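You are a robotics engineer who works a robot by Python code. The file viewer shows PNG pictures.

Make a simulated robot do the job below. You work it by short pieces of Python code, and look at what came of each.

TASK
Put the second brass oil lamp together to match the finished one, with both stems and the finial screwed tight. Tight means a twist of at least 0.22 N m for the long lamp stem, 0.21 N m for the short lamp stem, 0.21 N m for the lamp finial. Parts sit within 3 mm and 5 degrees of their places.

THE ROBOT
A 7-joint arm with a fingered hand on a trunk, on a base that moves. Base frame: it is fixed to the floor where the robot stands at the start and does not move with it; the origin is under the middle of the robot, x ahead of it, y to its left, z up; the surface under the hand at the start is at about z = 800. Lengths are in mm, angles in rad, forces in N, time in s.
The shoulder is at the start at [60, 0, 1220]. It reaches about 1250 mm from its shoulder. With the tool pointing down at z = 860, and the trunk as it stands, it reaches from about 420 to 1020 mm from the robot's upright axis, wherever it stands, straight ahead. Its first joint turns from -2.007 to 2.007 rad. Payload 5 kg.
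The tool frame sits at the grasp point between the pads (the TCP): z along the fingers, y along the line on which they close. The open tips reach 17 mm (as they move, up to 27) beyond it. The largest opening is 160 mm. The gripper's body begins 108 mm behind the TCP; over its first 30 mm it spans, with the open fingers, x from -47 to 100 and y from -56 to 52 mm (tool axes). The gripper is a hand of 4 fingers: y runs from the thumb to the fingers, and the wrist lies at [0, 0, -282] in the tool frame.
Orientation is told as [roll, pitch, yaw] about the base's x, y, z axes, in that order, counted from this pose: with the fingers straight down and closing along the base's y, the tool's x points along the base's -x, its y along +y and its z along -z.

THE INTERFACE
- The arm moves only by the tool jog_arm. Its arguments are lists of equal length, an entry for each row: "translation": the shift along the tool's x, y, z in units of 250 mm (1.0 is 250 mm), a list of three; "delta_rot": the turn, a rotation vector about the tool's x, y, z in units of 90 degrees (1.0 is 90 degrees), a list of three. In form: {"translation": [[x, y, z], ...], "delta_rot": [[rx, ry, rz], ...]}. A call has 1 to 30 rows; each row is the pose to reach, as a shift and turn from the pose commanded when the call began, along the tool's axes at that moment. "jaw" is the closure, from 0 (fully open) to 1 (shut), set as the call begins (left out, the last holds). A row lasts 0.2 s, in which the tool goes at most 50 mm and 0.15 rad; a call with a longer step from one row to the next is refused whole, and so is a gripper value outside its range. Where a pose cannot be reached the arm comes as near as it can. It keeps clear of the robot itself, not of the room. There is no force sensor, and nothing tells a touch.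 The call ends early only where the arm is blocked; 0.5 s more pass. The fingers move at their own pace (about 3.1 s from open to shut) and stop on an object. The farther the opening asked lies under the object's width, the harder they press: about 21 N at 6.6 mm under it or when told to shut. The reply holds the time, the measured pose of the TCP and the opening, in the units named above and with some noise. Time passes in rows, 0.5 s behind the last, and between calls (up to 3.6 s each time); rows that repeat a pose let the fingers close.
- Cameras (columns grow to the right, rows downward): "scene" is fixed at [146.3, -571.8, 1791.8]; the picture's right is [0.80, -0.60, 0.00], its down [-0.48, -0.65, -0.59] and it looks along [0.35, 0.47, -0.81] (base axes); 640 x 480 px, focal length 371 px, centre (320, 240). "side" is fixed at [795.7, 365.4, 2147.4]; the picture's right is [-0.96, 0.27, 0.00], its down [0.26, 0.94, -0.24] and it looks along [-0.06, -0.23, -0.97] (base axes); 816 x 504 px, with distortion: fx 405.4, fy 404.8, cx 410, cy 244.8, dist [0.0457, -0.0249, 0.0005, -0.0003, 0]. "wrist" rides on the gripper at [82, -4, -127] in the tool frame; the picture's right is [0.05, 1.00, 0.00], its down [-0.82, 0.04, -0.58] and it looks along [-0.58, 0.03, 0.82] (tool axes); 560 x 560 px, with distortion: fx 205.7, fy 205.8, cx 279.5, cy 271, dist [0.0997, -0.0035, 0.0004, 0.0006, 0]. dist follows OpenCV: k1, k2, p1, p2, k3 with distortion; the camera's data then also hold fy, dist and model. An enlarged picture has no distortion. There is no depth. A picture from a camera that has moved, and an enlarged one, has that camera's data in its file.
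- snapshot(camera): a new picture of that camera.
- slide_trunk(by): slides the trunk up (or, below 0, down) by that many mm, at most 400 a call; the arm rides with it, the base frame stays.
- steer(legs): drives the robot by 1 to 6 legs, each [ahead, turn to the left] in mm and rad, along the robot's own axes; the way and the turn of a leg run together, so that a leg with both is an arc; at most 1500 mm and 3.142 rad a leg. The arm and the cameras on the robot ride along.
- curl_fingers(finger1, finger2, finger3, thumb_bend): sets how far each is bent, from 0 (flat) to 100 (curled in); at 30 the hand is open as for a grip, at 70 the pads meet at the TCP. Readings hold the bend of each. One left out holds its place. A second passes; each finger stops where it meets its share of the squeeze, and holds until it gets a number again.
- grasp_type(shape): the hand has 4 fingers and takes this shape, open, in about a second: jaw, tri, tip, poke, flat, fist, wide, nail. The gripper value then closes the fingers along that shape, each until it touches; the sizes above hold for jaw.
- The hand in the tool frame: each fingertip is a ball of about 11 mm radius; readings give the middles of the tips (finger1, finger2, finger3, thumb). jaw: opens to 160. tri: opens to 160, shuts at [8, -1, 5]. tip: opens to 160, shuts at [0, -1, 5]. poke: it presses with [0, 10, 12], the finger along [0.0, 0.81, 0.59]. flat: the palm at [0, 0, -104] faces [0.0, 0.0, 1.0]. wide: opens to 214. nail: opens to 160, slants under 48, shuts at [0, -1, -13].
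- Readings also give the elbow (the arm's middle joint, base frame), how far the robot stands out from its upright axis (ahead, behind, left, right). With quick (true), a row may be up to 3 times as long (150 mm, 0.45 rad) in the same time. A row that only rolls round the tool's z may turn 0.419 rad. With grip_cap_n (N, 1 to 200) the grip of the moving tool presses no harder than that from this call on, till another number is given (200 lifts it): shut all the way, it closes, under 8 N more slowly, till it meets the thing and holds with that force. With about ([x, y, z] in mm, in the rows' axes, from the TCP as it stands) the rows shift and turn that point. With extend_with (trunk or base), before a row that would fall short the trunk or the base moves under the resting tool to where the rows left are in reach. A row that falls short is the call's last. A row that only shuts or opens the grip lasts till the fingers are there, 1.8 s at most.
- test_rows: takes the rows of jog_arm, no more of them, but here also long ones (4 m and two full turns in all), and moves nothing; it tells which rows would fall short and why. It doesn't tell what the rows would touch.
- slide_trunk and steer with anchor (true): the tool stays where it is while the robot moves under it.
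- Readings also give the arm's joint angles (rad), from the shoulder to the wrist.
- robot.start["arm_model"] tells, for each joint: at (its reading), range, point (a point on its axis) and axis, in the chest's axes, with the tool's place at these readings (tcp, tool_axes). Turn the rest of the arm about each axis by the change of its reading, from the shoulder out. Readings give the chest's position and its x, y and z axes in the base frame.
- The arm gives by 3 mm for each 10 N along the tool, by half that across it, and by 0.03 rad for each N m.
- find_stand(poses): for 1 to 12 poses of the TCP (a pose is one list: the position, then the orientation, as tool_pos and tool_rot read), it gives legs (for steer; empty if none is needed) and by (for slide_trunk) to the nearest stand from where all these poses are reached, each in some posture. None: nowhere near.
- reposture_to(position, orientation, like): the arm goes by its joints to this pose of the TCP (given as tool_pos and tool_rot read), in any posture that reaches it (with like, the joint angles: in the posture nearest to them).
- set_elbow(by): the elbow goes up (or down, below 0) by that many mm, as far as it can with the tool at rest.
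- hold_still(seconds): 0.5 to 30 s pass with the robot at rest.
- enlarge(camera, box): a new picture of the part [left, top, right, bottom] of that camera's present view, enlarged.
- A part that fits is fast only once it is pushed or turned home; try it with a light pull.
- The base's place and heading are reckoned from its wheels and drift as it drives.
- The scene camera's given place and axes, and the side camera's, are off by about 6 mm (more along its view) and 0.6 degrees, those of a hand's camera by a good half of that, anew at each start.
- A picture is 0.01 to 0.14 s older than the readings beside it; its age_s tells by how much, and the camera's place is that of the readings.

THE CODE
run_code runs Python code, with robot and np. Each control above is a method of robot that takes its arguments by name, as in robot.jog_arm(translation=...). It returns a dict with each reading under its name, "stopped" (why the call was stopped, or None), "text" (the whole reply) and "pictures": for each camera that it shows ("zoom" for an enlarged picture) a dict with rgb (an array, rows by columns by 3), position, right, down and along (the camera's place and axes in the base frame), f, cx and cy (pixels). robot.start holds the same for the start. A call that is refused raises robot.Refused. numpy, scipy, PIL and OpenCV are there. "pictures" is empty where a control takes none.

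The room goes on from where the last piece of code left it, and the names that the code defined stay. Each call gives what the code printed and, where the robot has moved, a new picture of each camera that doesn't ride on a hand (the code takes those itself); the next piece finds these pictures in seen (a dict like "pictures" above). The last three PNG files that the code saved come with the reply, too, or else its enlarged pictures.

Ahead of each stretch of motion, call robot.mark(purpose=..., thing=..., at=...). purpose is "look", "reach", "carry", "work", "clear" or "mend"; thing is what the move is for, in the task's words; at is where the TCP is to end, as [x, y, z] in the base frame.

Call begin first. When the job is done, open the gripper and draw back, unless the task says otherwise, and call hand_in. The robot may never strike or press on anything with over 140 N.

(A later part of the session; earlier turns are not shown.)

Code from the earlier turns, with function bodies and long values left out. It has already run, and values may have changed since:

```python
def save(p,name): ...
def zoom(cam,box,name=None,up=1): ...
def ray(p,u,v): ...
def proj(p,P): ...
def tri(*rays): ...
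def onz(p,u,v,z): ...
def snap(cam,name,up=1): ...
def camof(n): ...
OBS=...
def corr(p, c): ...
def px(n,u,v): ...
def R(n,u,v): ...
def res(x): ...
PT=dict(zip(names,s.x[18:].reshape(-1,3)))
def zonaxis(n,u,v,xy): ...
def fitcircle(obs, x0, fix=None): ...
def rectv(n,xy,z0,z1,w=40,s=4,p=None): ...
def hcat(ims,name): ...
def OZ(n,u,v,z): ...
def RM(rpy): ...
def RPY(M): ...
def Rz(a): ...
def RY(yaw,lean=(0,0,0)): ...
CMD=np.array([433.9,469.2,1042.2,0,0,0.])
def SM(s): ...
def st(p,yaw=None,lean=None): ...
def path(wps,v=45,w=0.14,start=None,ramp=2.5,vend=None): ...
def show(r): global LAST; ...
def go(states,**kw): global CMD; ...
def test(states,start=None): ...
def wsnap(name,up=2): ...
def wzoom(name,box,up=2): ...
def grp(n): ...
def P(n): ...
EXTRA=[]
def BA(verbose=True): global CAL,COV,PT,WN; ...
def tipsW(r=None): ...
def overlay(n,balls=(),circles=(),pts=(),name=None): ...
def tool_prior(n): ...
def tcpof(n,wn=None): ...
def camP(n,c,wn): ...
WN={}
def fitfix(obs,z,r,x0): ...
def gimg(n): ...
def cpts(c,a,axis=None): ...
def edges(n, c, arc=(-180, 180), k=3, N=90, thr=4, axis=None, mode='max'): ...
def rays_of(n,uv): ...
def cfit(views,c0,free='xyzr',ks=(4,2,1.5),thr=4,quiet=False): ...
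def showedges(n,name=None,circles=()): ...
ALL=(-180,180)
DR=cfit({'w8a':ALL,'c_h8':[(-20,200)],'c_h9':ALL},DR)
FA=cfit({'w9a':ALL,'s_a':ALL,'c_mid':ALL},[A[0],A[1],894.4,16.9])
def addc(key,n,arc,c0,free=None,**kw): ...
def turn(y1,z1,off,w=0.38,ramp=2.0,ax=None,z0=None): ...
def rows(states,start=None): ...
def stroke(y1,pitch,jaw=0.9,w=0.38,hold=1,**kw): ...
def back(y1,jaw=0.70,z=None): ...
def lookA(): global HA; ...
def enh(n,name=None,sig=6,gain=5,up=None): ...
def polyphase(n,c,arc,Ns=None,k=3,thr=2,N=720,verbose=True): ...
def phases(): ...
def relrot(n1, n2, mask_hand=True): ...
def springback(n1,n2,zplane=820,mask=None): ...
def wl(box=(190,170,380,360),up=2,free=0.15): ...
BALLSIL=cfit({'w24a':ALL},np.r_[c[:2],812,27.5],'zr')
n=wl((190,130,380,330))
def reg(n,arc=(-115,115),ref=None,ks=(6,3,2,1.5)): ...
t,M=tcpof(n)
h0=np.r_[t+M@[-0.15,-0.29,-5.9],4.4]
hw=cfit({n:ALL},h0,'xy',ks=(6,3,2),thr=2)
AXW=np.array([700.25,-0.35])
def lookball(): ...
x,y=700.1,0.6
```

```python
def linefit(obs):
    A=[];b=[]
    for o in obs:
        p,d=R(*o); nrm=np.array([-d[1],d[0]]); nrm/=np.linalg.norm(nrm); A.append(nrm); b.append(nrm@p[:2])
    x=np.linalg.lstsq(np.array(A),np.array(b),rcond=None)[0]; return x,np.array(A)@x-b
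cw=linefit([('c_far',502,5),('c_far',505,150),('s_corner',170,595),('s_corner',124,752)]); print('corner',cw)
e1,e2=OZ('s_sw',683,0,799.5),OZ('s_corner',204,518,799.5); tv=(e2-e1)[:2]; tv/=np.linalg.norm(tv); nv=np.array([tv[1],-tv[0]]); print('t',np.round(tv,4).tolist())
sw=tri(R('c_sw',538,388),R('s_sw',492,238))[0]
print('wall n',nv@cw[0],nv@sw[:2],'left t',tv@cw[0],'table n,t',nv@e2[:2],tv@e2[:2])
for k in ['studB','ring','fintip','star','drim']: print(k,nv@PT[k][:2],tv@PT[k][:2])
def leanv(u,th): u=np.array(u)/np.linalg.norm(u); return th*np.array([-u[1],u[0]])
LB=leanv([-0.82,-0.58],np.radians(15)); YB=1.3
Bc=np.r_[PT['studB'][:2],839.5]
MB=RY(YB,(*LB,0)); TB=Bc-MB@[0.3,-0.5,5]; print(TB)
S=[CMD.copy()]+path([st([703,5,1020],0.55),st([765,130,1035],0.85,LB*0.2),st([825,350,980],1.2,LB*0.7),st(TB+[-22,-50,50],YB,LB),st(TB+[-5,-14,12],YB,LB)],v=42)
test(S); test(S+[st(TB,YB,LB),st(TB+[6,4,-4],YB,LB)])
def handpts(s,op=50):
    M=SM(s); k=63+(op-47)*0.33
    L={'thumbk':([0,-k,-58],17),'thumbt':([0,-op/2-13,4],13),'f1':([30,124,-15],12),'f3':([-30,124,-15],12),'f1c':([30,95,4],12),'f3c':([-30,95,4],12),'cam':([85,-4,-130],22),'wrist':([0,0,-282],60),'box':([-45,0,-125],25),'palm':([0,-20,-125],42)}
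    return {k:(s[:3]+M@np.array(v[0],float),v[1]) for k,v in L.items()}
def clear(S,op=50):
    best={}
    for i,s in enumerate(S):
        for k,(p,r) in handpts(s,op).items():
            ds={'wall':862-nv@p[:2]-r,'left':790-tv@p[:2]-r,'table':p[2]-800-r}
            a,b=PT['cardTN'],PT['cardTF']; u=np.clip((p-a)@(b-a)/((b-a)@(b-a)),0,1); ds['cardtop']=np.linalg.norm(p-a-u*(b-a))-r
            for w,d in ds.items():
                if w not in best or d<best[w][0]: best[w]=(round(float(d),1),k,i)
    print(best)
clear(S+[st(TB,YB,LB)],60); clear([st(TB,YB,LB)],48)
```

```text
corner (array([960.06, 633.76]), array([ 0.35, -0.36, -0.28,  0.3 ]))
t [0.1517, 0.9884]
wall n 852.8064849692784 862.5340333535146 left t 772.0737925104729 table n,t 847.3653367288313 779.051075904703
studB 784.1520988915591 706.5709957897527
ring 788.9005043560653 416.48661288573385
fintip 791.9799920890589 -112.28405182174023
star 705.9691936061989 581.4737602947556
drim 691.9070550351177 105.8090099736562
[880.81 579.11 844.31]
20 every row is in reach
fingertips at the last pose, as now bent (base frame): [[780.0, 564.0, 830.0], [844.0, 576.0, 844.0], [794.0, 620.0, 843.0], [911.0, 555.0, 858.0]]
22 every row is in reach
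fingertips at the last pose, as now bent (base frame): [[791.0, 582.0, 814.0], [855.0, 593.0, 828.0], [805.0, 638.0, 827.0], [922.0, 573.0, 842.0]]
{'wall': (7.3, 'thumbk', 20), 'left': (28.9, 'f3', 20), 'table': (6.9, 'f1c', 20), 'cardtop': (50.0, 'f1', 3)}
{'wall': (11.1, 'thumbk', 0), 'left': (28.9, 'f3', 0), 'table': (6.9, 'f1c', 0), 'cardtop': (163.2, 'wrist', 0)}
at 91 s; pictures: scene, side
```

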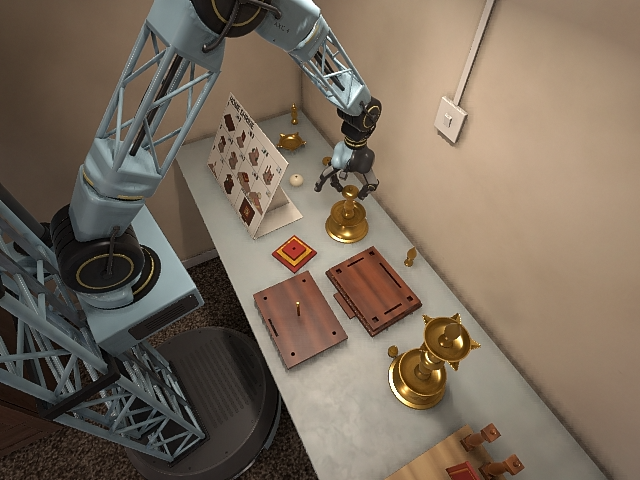

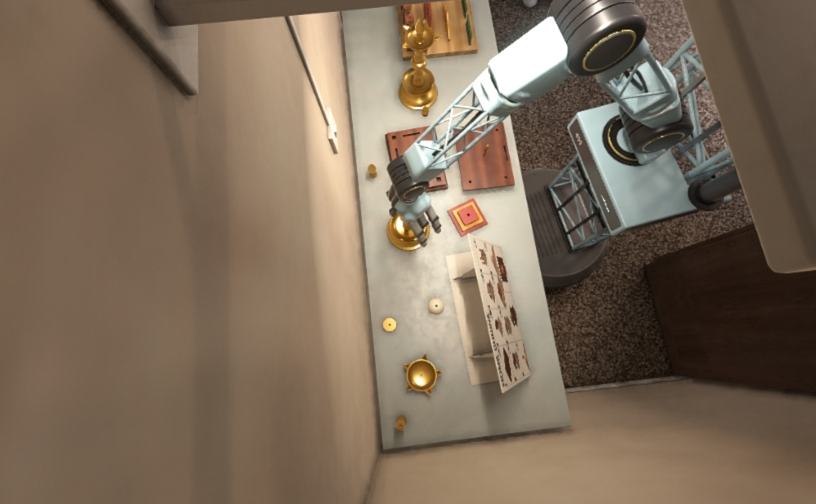

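```python
robot.mark(purpose='clear',thing='lamp ball',at=[700,1,976])
r=go([CMD.copy()],jaw=0.57)
n=wl((190,130,380,330),1.5); reg(n); 
cfit({n:(60,300)},[700.2,-0.4,982.5,4.4],'xy',thr=2); cfit({n:[(-60,60),(120,240)]},np.r_[700.2,-0.4,970.8,BALLSIL[3]],'xyz',ks=(4,3)); cfit({'w24a':[(-60,60),(120,240)]},BALLSIL,'xyz',ks=(4,3))
PRE=TB+[-24,-45,28]
S=path([st([703,5,1020],0.55),st([765,130,1035],0.85,LB*0.2),st([820,350,975],1.2,LB*0.7),st(PRE,YB,LB)],v=42)
clear(S,69)
robot.mark(purpose='reach',thing='short lamp stem',at=TB.tolist())
r=go(S)
n=wl((170,190,400,420)); wsnap(n[:-1]+'f',1.5); zoom('side',[350,355,486,439],'s_h30',1.5)
```

```text
t 93.0 pos [700.0, -0.4, 975.1] rot [-0.001, -0.001, 0.499] err [-0.1 -1.  -0.1] [-0.4 -1.4 -1. ] w 69.5 stop None
  tips [[30.2, 123.8, -13.8], [-0.1, 44.5, 6.2], [-29.9, 124.3, -14.9], [0.3, -48.0, 4.2]] bend [3.0, 53.0, 1.0, 52.0]
  q [0.094, 0.628, 0.122, 1.871, -0.122, 0.646, -1.967] elbow [387.5, -23.7, 1597.4] chest [0.3, 0.8, 1220.1]
w29a 2.89 times; it has an f, cx and cy of its own (560, 560, 3) 594.5 265.2 390.9
  circle [700.27  -1.28 873.5   57.97] n 58 med 0.07
reg [-0.32  0.9   0.48]
  circle [699.76  -0.53 982.5    4.4 ] n 54 med 0.37
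  circle [698.47  -1.22 974.82  28.14] n 60 med 1.27
  circle [768.41 140.74 816.69  28.14] n 60 med 1.07
{'wall': (21.3, 'thumbk', 17), 'left': (77.0, 'f3', 17), 'table': (34.9, 'f1c', 17), 'cardtop': (50.1, 'f1', 2)}
t 97.1 pos [856.1, 535.6, 871.9] rot [-0.166, -0.203, 1.317] err [-0.71  1.49 -0.41] [1.5 1.4 0.3] w 69.5 stop None
  tips [[30.1, 123.2, -14.7], [-0.1, 44.5, 6.2], [-29.9, 124.3, -14.9], [0.3, -48.0, 4.2]] bend [2.0, 53.0, 1.0, 52.0]
  q [-0.468, 1.204, 0.272, 0.974, -0.347, 0.737, -2.105] elbow [486.1, 227.6, 1359.3] chest [0.3, 0.9, 1219.8]
w30a 2.51 times; it has an f, cx and cy of its own (560, 560, 3) 516.8 267.5 201.5
s_h30 6.03 times; it has an f, cx and cy of its own (504, 816, 3) 2444.7 359.8 -660.3
at 97 s; pictures: scene, side, w30a.png, w30f.png, s_h30.png
```

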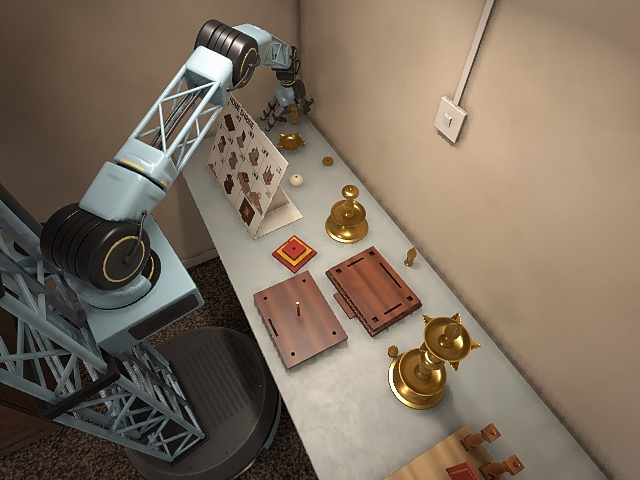

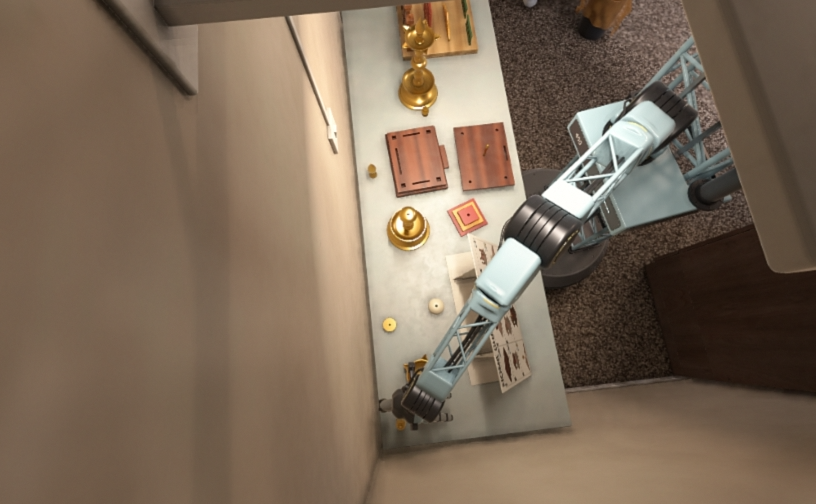

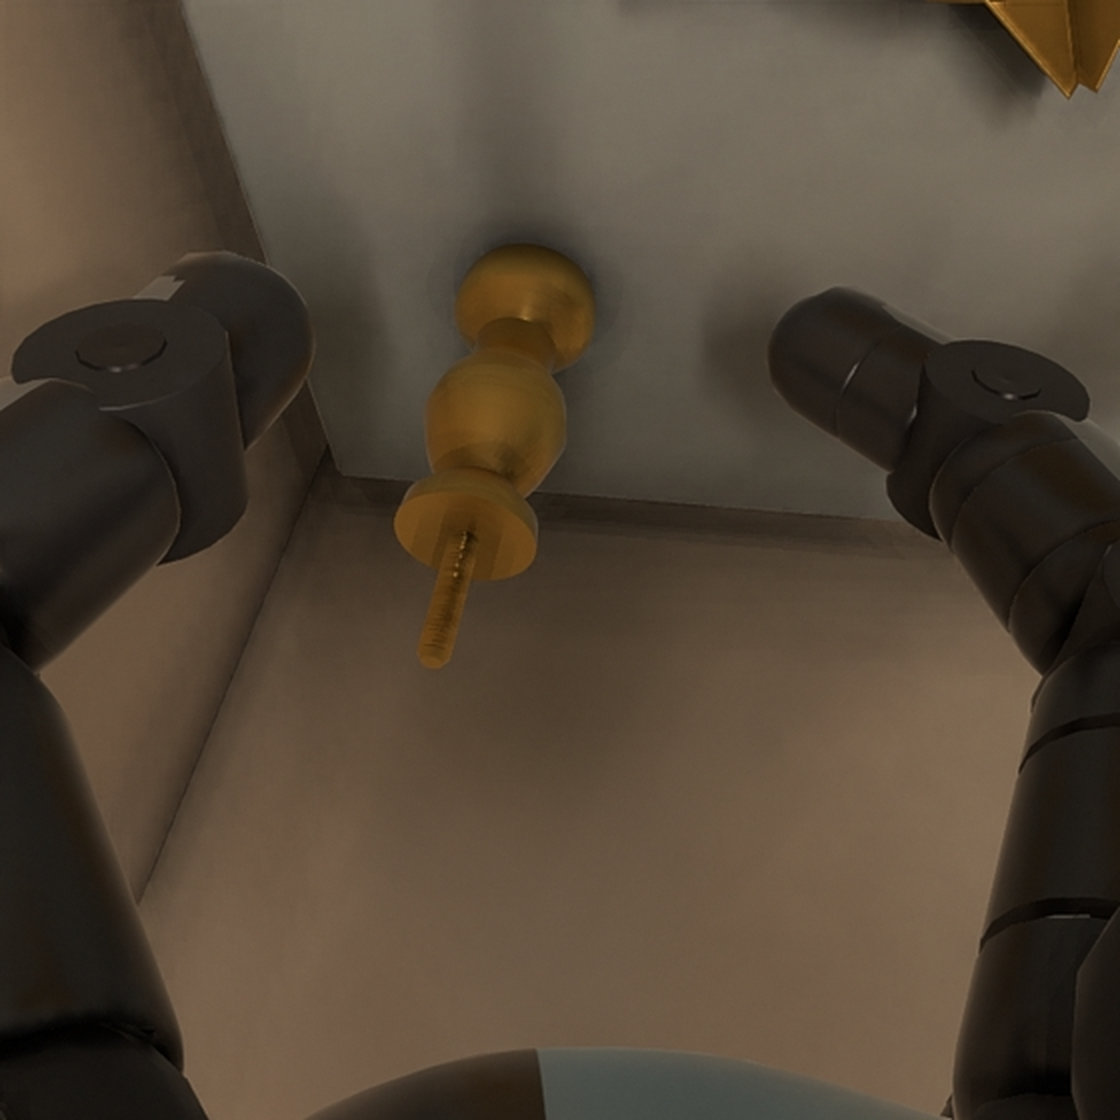

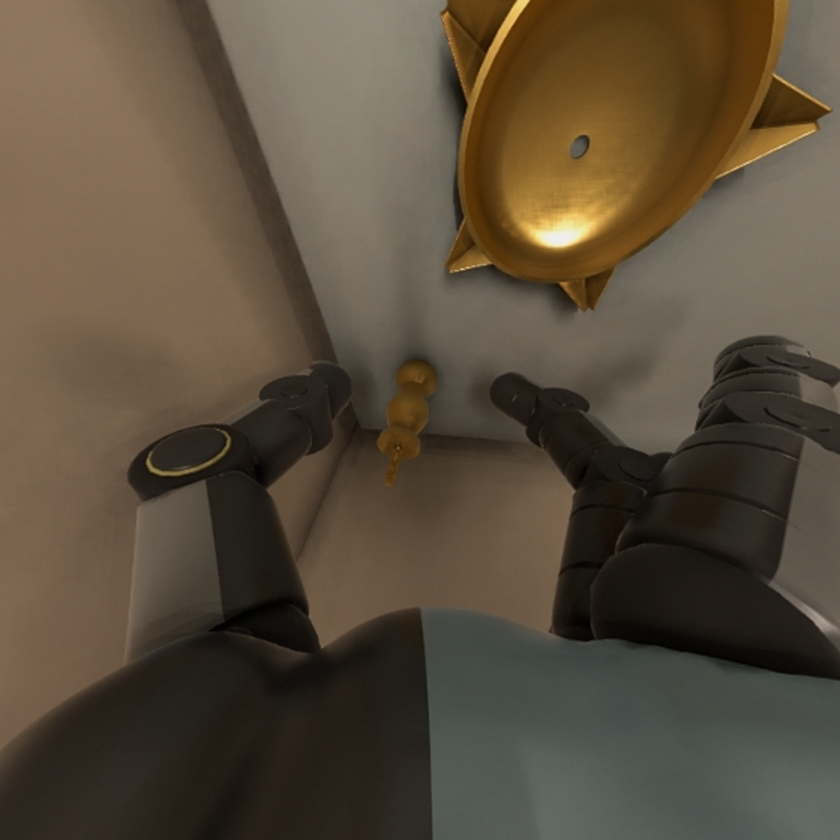

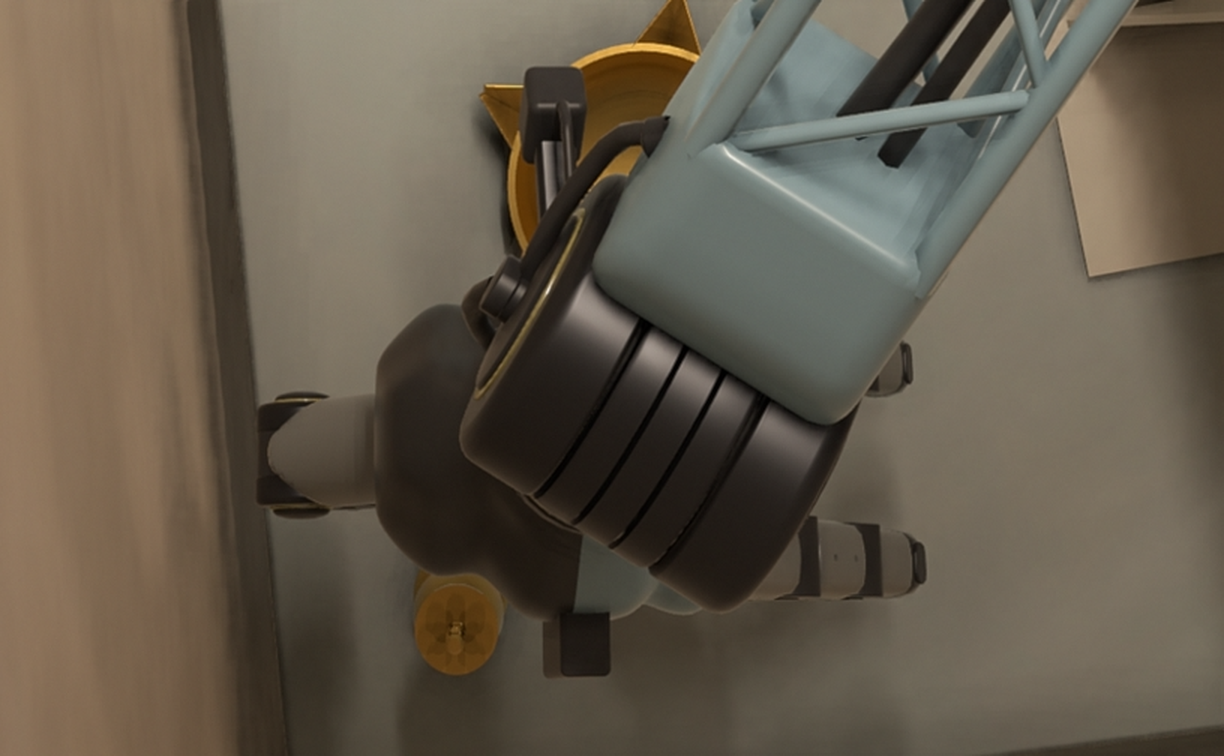

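```python
OBS['studB'].append(('w30a',433,658)); OBS['star'].append(('w30f',580,146))
FBt=cfit({'s_c':ALL,'c_far':ALL,'w30a':ALL},[882.3,579.5,868.7,13.4],ks=(4,2,1.5),thr=2)
for m in ['s_c','c_far','w30a']: addc('flB',m,ALL,FBt,thr=2)
EXTRA.append(lambda D,c,wn:(D['flB'][:2]-D['studB'][:2])/0.2)
_keep={g:v.copy() for g,v in WN.items()}
BA(False); print(WN['w30'],PT['studB'],PT['flB'],PT['star'],PT['drim']); FBt[:3]=PT['flB']; DR[:3]=PT['drim']
cw=linefit([('c_far',502,5),('c_far',505,150),('w30a',330,448),('w30a',140,900)]); print('corner',cw,nv@cw[0],tv@cw[0])
print('thumb n',nv@OZ('s_h30',257,503,943)[:2],[ (k,round(nv@p[:2]+r,1),p[2].round()) for k,(p,r) in handpts(CMD,69).items() if k=='thumbk'])
t,M=tcpof('w30a'); print('tcp-cmd',t-CMD[:3])
wzoom('w30b',[220,225,314,345],1.5)
hcat([rectv('w30b',FBt[:2],780,905,25,7),rectv('c_far',FBt[:2],780,905,25,7)],'rb.png')
```

```text
circle [882.44 579.45 869.18  13.52] n 268 med 0.38
{'scene': array([ 2.14, -3.43, -0.7 ,  0.25,  0.38, -0.32]), 'side': array([ 1.34,  2.15,  2.25,  0.04, -0.07, -0.1 ]), 'wrist': array([-1.52, -1.43, -3.  , -0.16, -0.01,  0.07])} sd wrist [0.28 1.18 1.61 0.07 0.06 0.06] cost 23.5 n 135
[-0.05  0.02 -0.09  0.    0.07 -0.01] [882.21 579.05 895.56] [882.26 579.04 870.22] [785.93 467.29 803.37] [699.94  -0.43 874.71]
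corner (array([987.17, 673.94]), array([ 0.41, -0.33, -0.64,  0.56])) 873.5011666613367 815.8921812013086
thumb n 837.7194985485748 [('thumbk', np.float64(840.7), np.float64(940.0))]
tcp-cmd [-0.79  0.73 -0.77]
w30b 4.72 times; it has an f, cx and cy of its own (560, 560, 3) 970.5 337.9 215.6
at 97 s; pictures: w30b.png, rb.png
```

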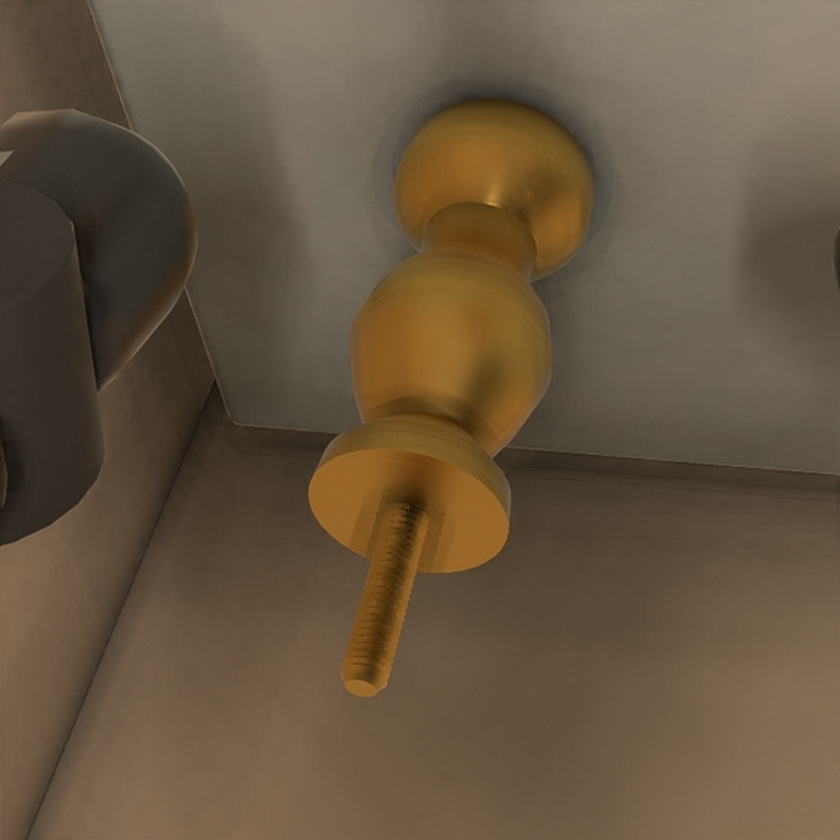

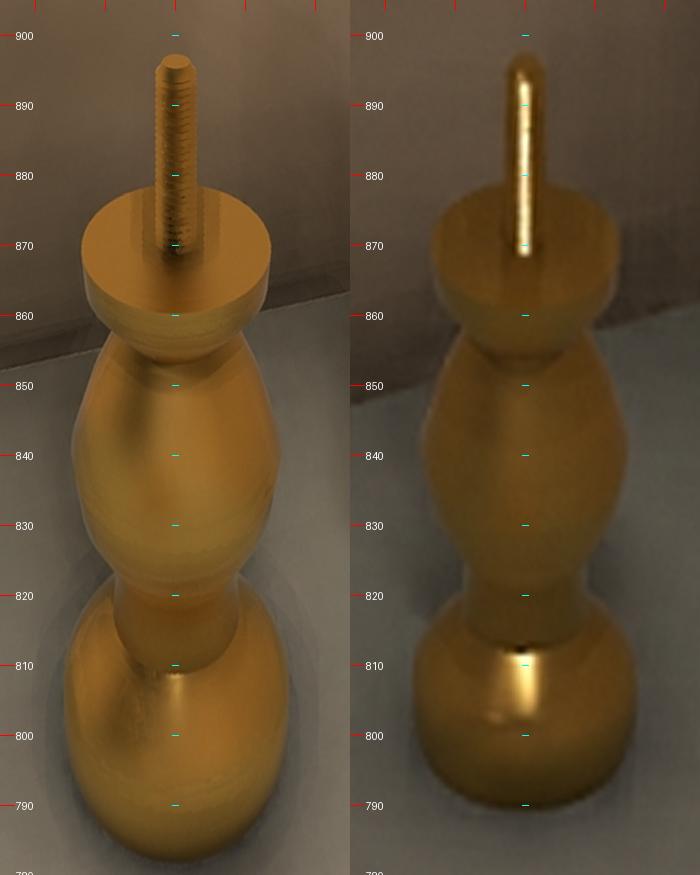

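```python
Bc=np.r_[FBt[:2],841.0]; TB=Bc-MB@[0.3,-0.5,5]+[0.8,-0.7,0.8]
print('B in tool now',MB.T@(Bc-CMD[:3]))
mid=TB+MB@[24,0,-9]
S=path([st(mid),st(TB)],v=16); clear(S,48)
for s in S: print(MB.T@(Bc-s[:3]))
robot.mark(purpose='reach',thing='short lamp stem',at=TB.tolist())
r=go(S,jaw=0.715)
n=wl((200,190,360,380)); t,M=tcpof(n); c=cfit({n:ALL},FBt,'xyz',ks=(8,4,2,1.5),thr=2)
print('bulb in tool',M.T@(c[:3]-[0,0,FBt[2]-841]-t),'tcp-cmd',t+FBt[:3]-c[:3]-CMD[:3])
```

```text
B in tool now [-42.59  -6.38  42.33]
{'wall': (10.2, 'thumbk', 5), 'left': (29.9, 'f3', 5), 'table': (9.2, 'f1c', 5), 'cardtop': (153.0, 'wrist', 0)}
[-41.2   -5.18  38.18]
[-36.91  -2.74  28.81]
[-27.65  -0.05  17.25]
[-14.46   1.25  10.07]
[-4.42  0.93  6.71]
[-0.01  0.58  5.71]
t 98.8 pos [880.8, 577.8, 846.0] rot [-0.167, -0.203, 1.317] err [-0.8  -0.22 -0.61] [1.3 0.5 0.1] w 46.0 stop None
  tips [[30.2, 124.8, -15.3], [-0.5, 32.0, 6.0], [-29.7, 123.3, -14.5], [-0.8, -34.8, 3.9]] bend [0.0, 59.0, 2.0, 58.0]
  q [-0.524, 1.372, 0.286, 0.667, -0.342, 0.869, -2.135] elbow [483.9, 258.6, 1276.6] chest [0.3, 1.2, 1219.8]
w31a 3.01 times; it has an f, cx and cy of its own (560, 560, 3) 619.7 278.6 240.4
  circle [882.38 578.73 869.88  13.52] n 89 med 0.08
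bulb in tool [-0.7  -0.04  5.39] tcp-cmd [-0.69 -0.45 -0.55]
at 99 s; pictures: scene, side, w31a.png
```

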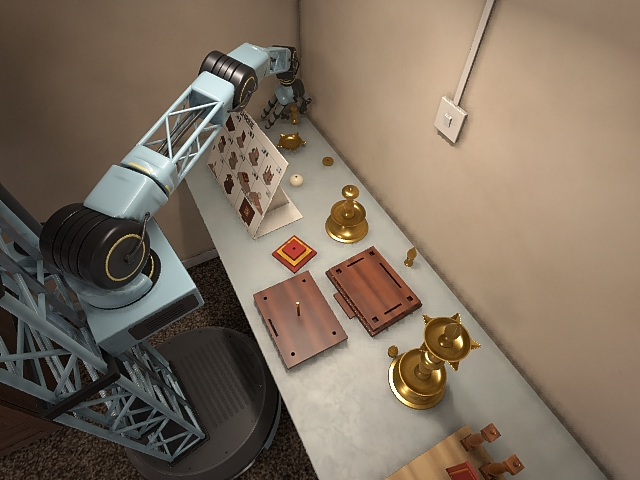

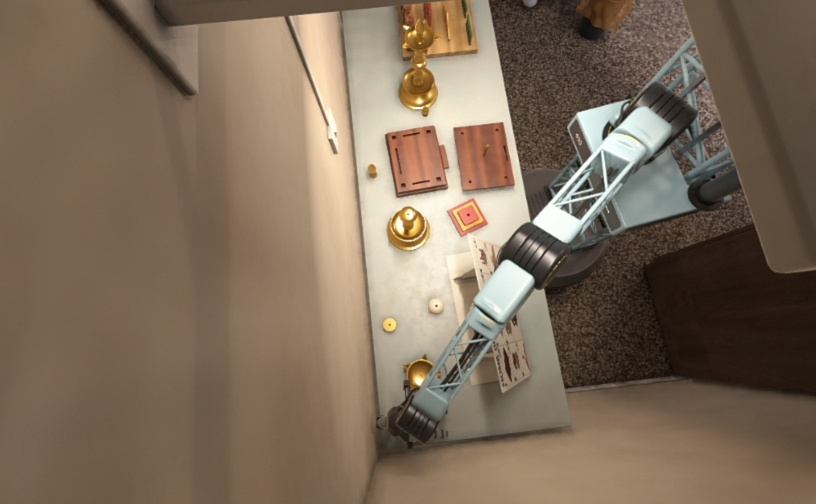

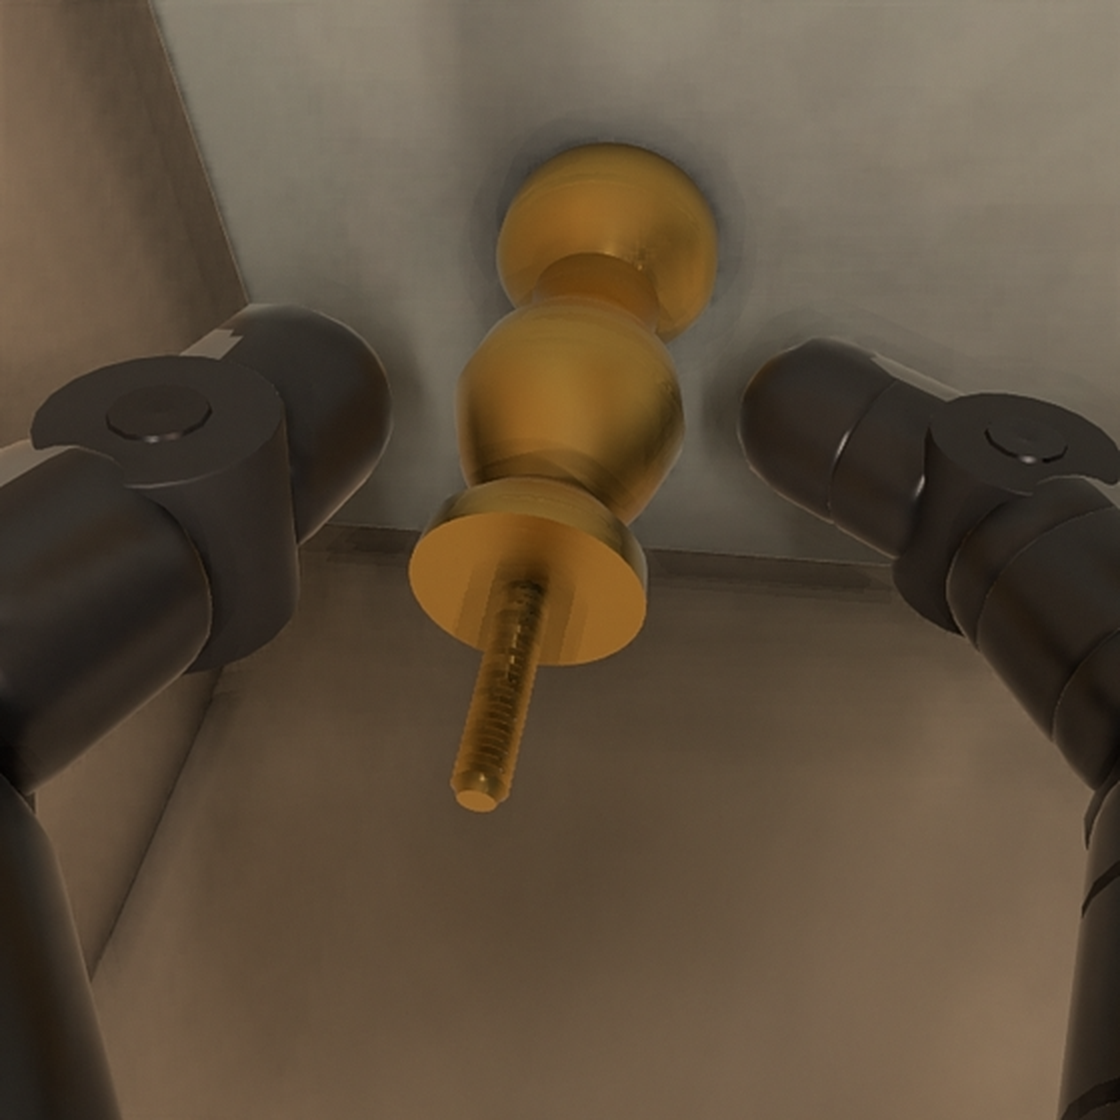

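```python
WN['w31']=np.r_[FBt[:3]-c[:3],0,0,0]
bwB=cfit({'w31a':(-100,100)},np.r_[FBt[:2],806,16],'zr',ks=(6,3,2),thr=2)
bsB=cfit({'c_far':(-90,90)},np.r_[FBt[:2],802,15.5],'zr',ks=(3,2),thr=2)
stB=cfit({'w31a':ALL},np.r_[FBt[:2],896.2,2.1],'xyr',ks=(3,2,1.5),thr=2)
r=go([CMD.copy()]*4,jaw=0.92)
def poseB(n,guess_tool=None):
    t,M=tcpof(n); g=t+M@GB[0]
    fl=cfit({n:ALL},np.r_[g,FBt[3]],'xyz',ks=(8,4,2,1.5),thr=2,quiet=True); dz=fl[2]-FBt[2]; GB[0]=M.T@(fl[:3]-t)
    b=cfit({n:(-100,100)},np.r_[fl[:2],bwB[2]+dz,bwB[3]],'xy',ks=(8,4,2),thr=2,quiet=True)
    print(n,'flange',fl[:3],'base',b[:3],'tilt deg',np.degrees((fl[:2]-b[:2])/(fl[2]-b[2])),'fl tool',GB[0],'base tool',M.T@(b[:3]-t)); return fl,b
t,M=tcpof('w31a'); GB=[M.T@(FBt[:3]-t)]
poseB('w31a')
n=wl((200,190,360,380)); poseB(n)
```

```text
circle [882.26 579.04 800.22  15.1 ] n 48 med 0.14
  circle [882.26 579.04 800.22  15.13] n 45 med 0.12
  circle [882.31 579.16 896.2    1.99] n 90 med 0.07
t 100.9 pos [880.8, 577.8, 845.5] rot [-0.167, -0.203, 1.317] err [-0.8  -0.22 -1.11] [1.3 0.5 0.1] w 27.4 stop None
  tips [[30.4, 99.0, 3.1], [0.2, 21.0, 5.5], [-30.1, 96.2, 2.5], [-0.1, -23.5, 3.3]] bend [23.0, 65.0, 25.0, 63.0]
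  q [-0.524, 1.372, 0.286, 0.668, -0.344, 0.867, -2.135] elbow [483.6, 259.1, 1278.6] chest [0.5, 1.2, 1219.8]
w31a flange [882.26 579.04 870.22] base [882.27 579.03 800.22] tilt deg [-0.01  0.01] fl tool [ -6.61  -4.8  -22.83] base tool [ 7.55  6.58 44.77]
w32a 3.01 times; it has an f, cx and cy of its own (560, 560, 3) 619.7 278.6 240.4
w32a flange [882.73 577.99 870.49] base [882.35 578.15 800.48] tilt deg [ 0.31 -0.13] fl tool [ -6.6   -5.45 -23.26] base tool [ 7.49  6.42 44.28]
at 101 s; pictures: scene, side, w32a.png
```

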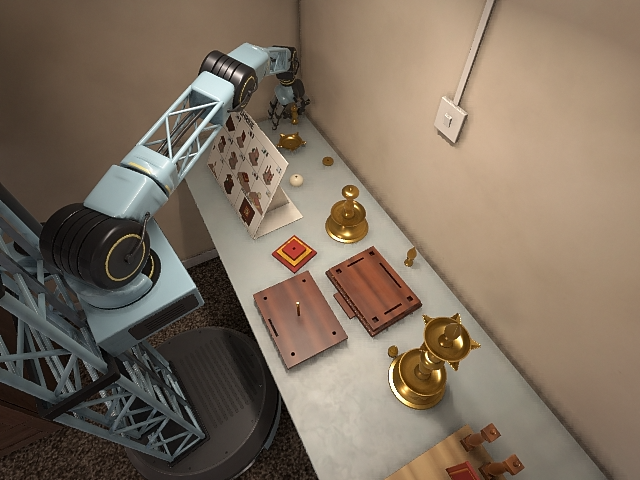

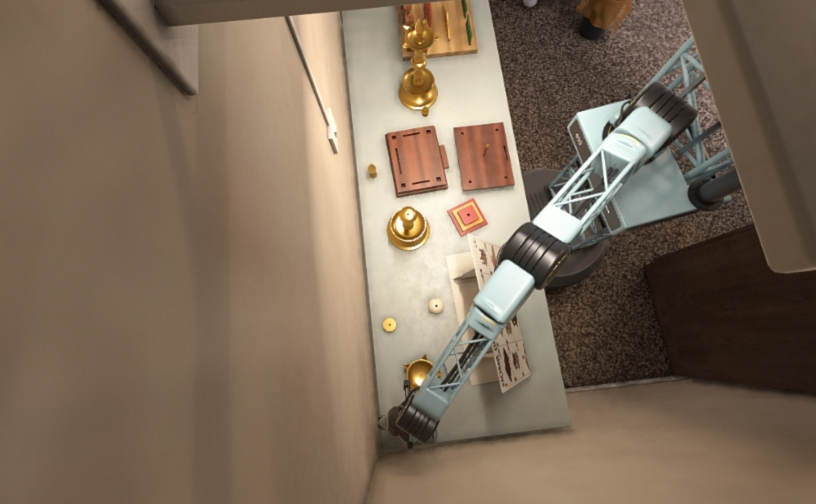

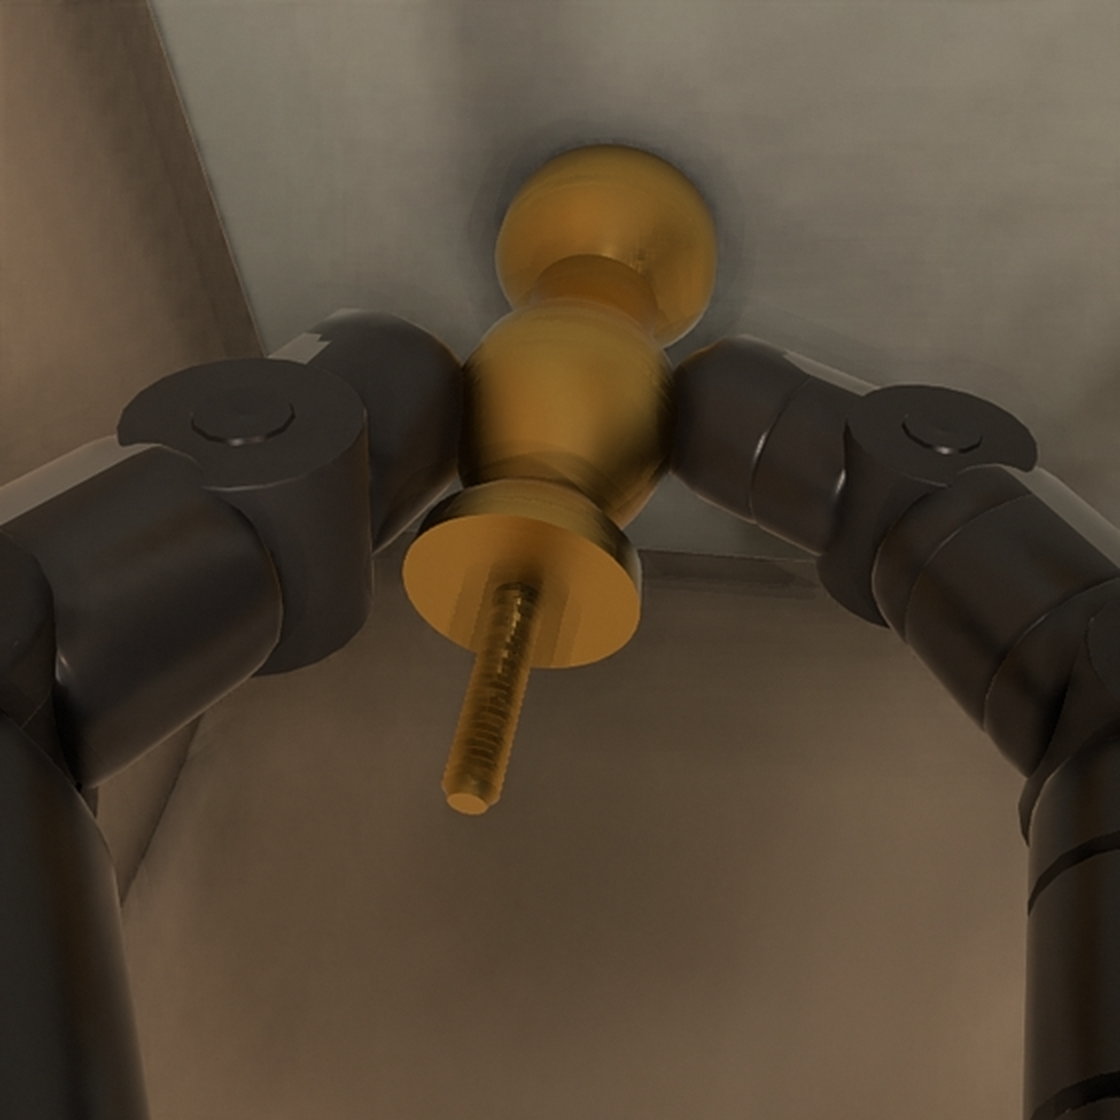

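```python
AXW=np.array([700.2,-0.4])
bt=np.array([7.49,6.42,44.28]); HB=np.r_[AXW,999.0]-MB@bt+[0.4,0,0.3]
S=path([st([875,570,875]),st([832,390,985]),st([768,135,1065]),st(HB+[6,16,14]),st(HB)],v=40); clear(S,30); test(S)
robot.mark(purpose='carry',thing='short lamp stem',at=HB.tolist())
r=go(S)
n=wl((180,110,400,370)); zoom('scene',[310,130,417,210],'c_h33',1.5)
```

```text
{'wall': (18.0, 'thumbk', 0), 'left': (32.5, 'f3', 0), 'table': (20.1, 'f1c', 0), 'cardtop': (38.4, 'f3', 17)}
20 every row is in reach
fingertips at the last pose, as now bent (base frame): [[598.0, -2.0, 1019.0], [679.0, 5.0, 1036.0], [614.0, 54.0, 1031.0], [722.0, -8.0, 1045.0]]
t 105.4 pos [698.8, -1.0, 1045.3] rot [-0.168, -0.206, 1.317] err [-0.36  0.71  0.68] [ 3.9 -1.2 -0.1] w 27.0 stop None
  tips [[30.1, 96.1, 3.7], [0.2, 21.0, 5.5], [-30.1, 94.7, 4.3], [-0.1, -23.5, 3.3]] bend [26.0, 65.0, 27.0, 63.0]
  q [0.52, 0.515, 0.546, 2.011, -0.202, 0.48, -2.759] elbow [310.3, -120.3, 1634.8] chest [0.4, 0.6, 1220.3]
w33a 2.25 times; it has an f, cx and cy of its own (560, 560, 3) 461.8 258.3 342.8
c_h33 5.98 times; it has an f, cx and cy of its own (480, 640, 3) 2219.1 59.8 658.7
at 105 s; pictures: scene, side, w33a.png, c_h33.png
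```

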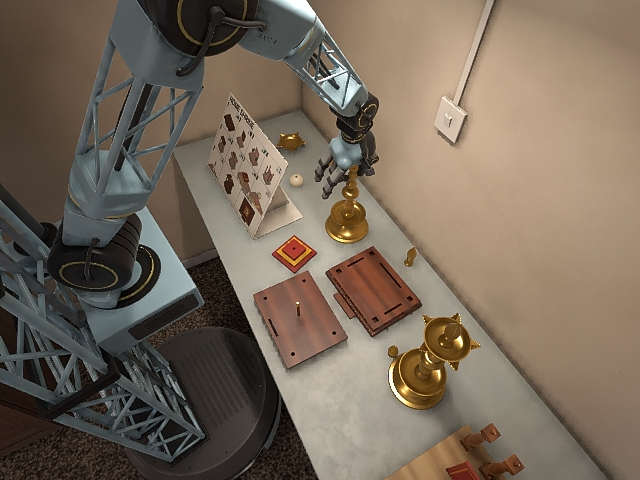

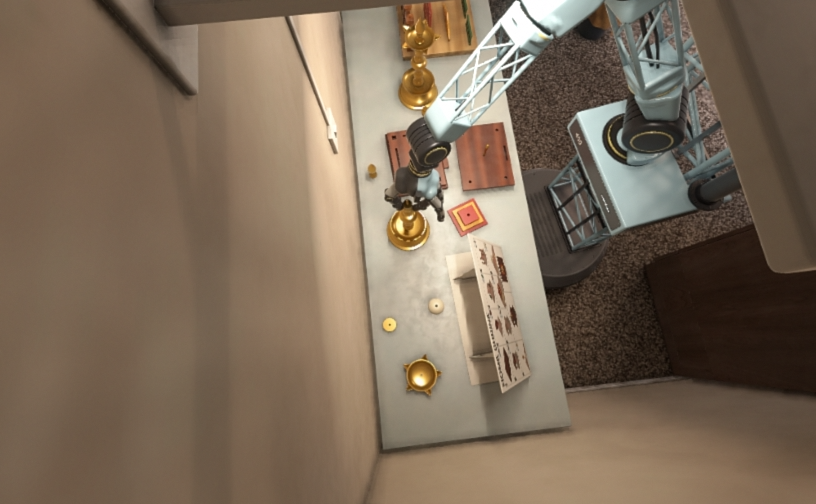

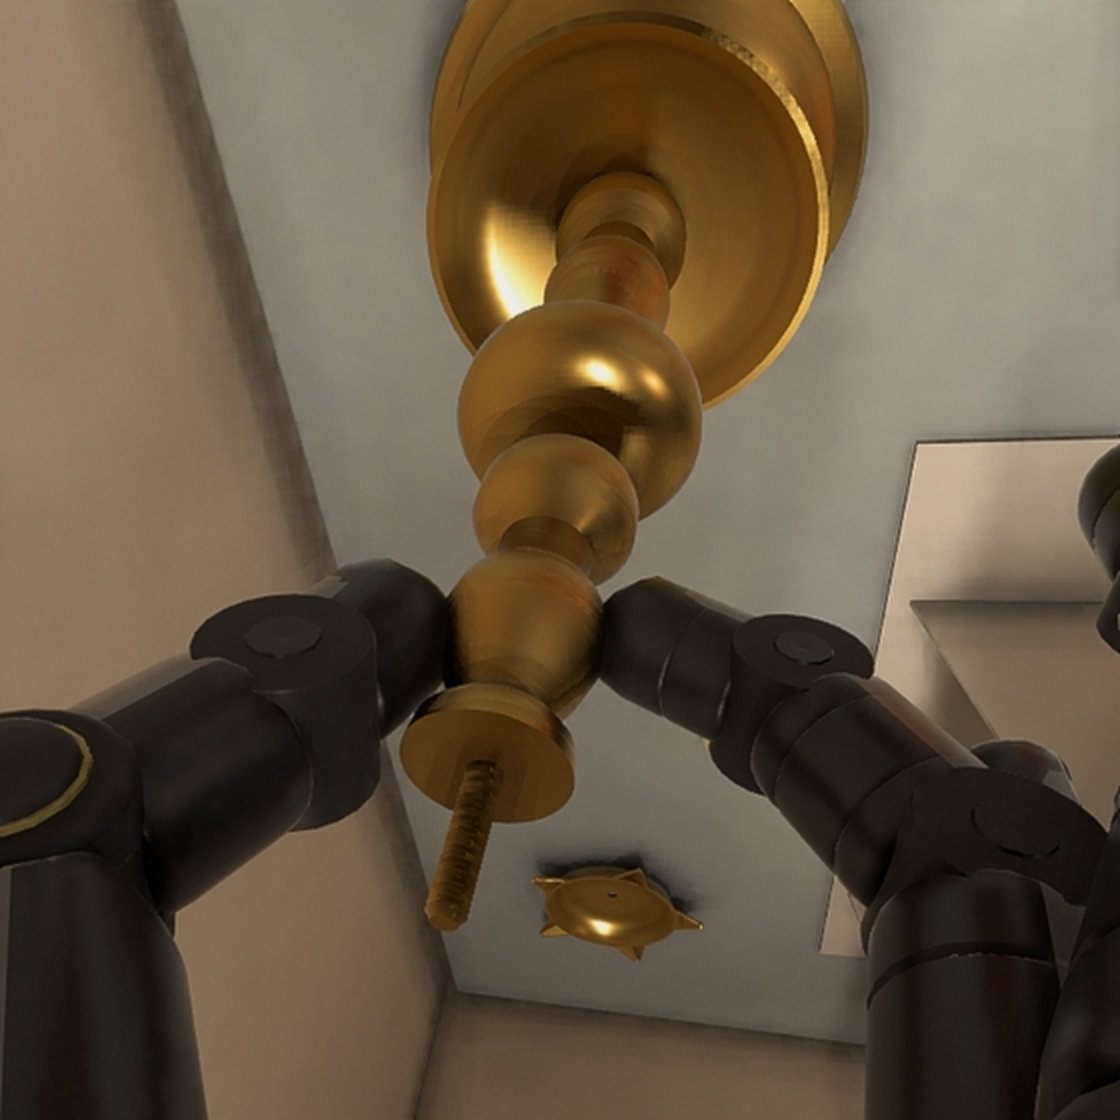

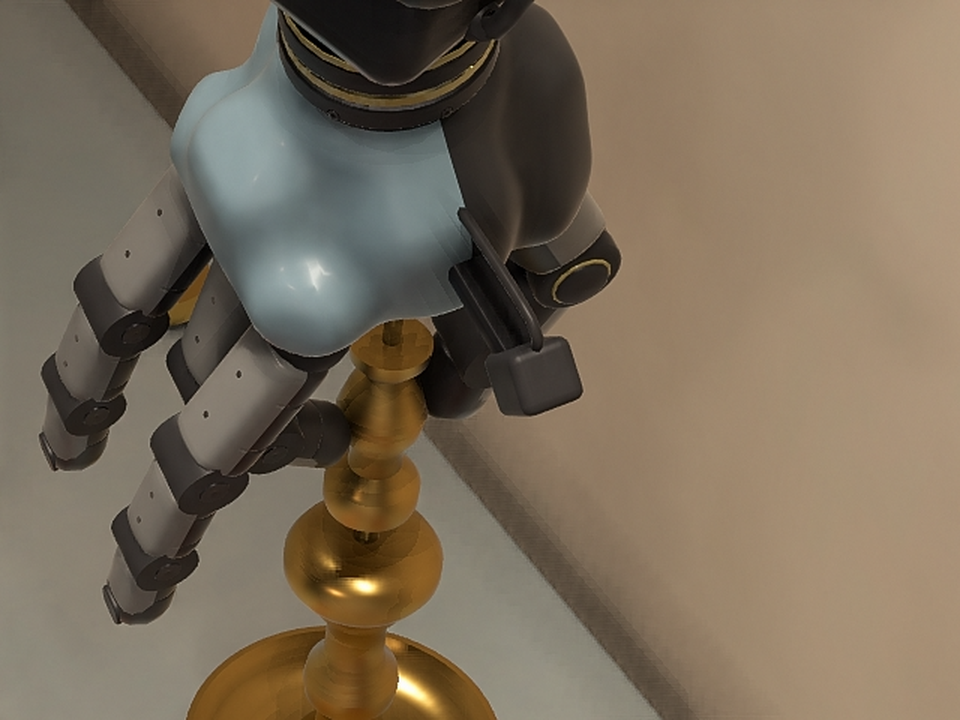

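```python
reg(n,arc=(-125,125)); t,M=tcpof(n); print('tcp-cmd',t-CMD[:3]); showedges(n,'e1')
fl,b=poseB(n); dz=fl[2]-FBt[2]
print('scene base'); cfit({'c_h33':(-90,90)},np.r_[b[:2],bsB[2]+dz,bsB[3]],'xy',ks=(3,2),thr=2)
print('scene flange'); cfit({'c_h33':(-100,130)},fl,'xy',ks=(3,2),thr=2)
print('A flange in scene, new calibration'); cfit({'c_h26':ALL},np.r_[AXW,DR[2]+84.08,FA[3]],'xy'); print(DR)
zoom('side',[350,165,486,249],'s_h33',1.5)
overlay('s_h33',pts=[np.r_[AXW,DR[2]+118.0],b[:3]],circles=[b])
```

```text
circle [699.89  -0.43 874.91  57.97] n 59 med 0.09
reg [ 0.06 -0.   -0.2 ]
tcp-cmd [-0.5  -0.33  0.08]
w33a flange [ 701.37   -0.01 1068.32] base [699.97  -0.11 998.32] tilt deg [1.15 0.08] fl tool [ -7.41  -5.86 -21.91] base tool [ 7.32  6.9  45.34]
scene base
  circle [700.84   0.29 998.33  15.13] n 45 med 0.1
scene flange
  circle [ 702.24   -0.08 1068.32   13.52] n 57 med 0.29
A flange in scene, new calibration
  circle [700.12  -0.55 958.79  16.94] n 88 med 0.11
[699.94  -0.43 874.71  57.97]
s_h33 5.99 times; it has an f, cx and cy of its own (504, 816, 3) 2429.9 360.1 478.2
at 105 s; pictures: e1.png, s_h33.png
```

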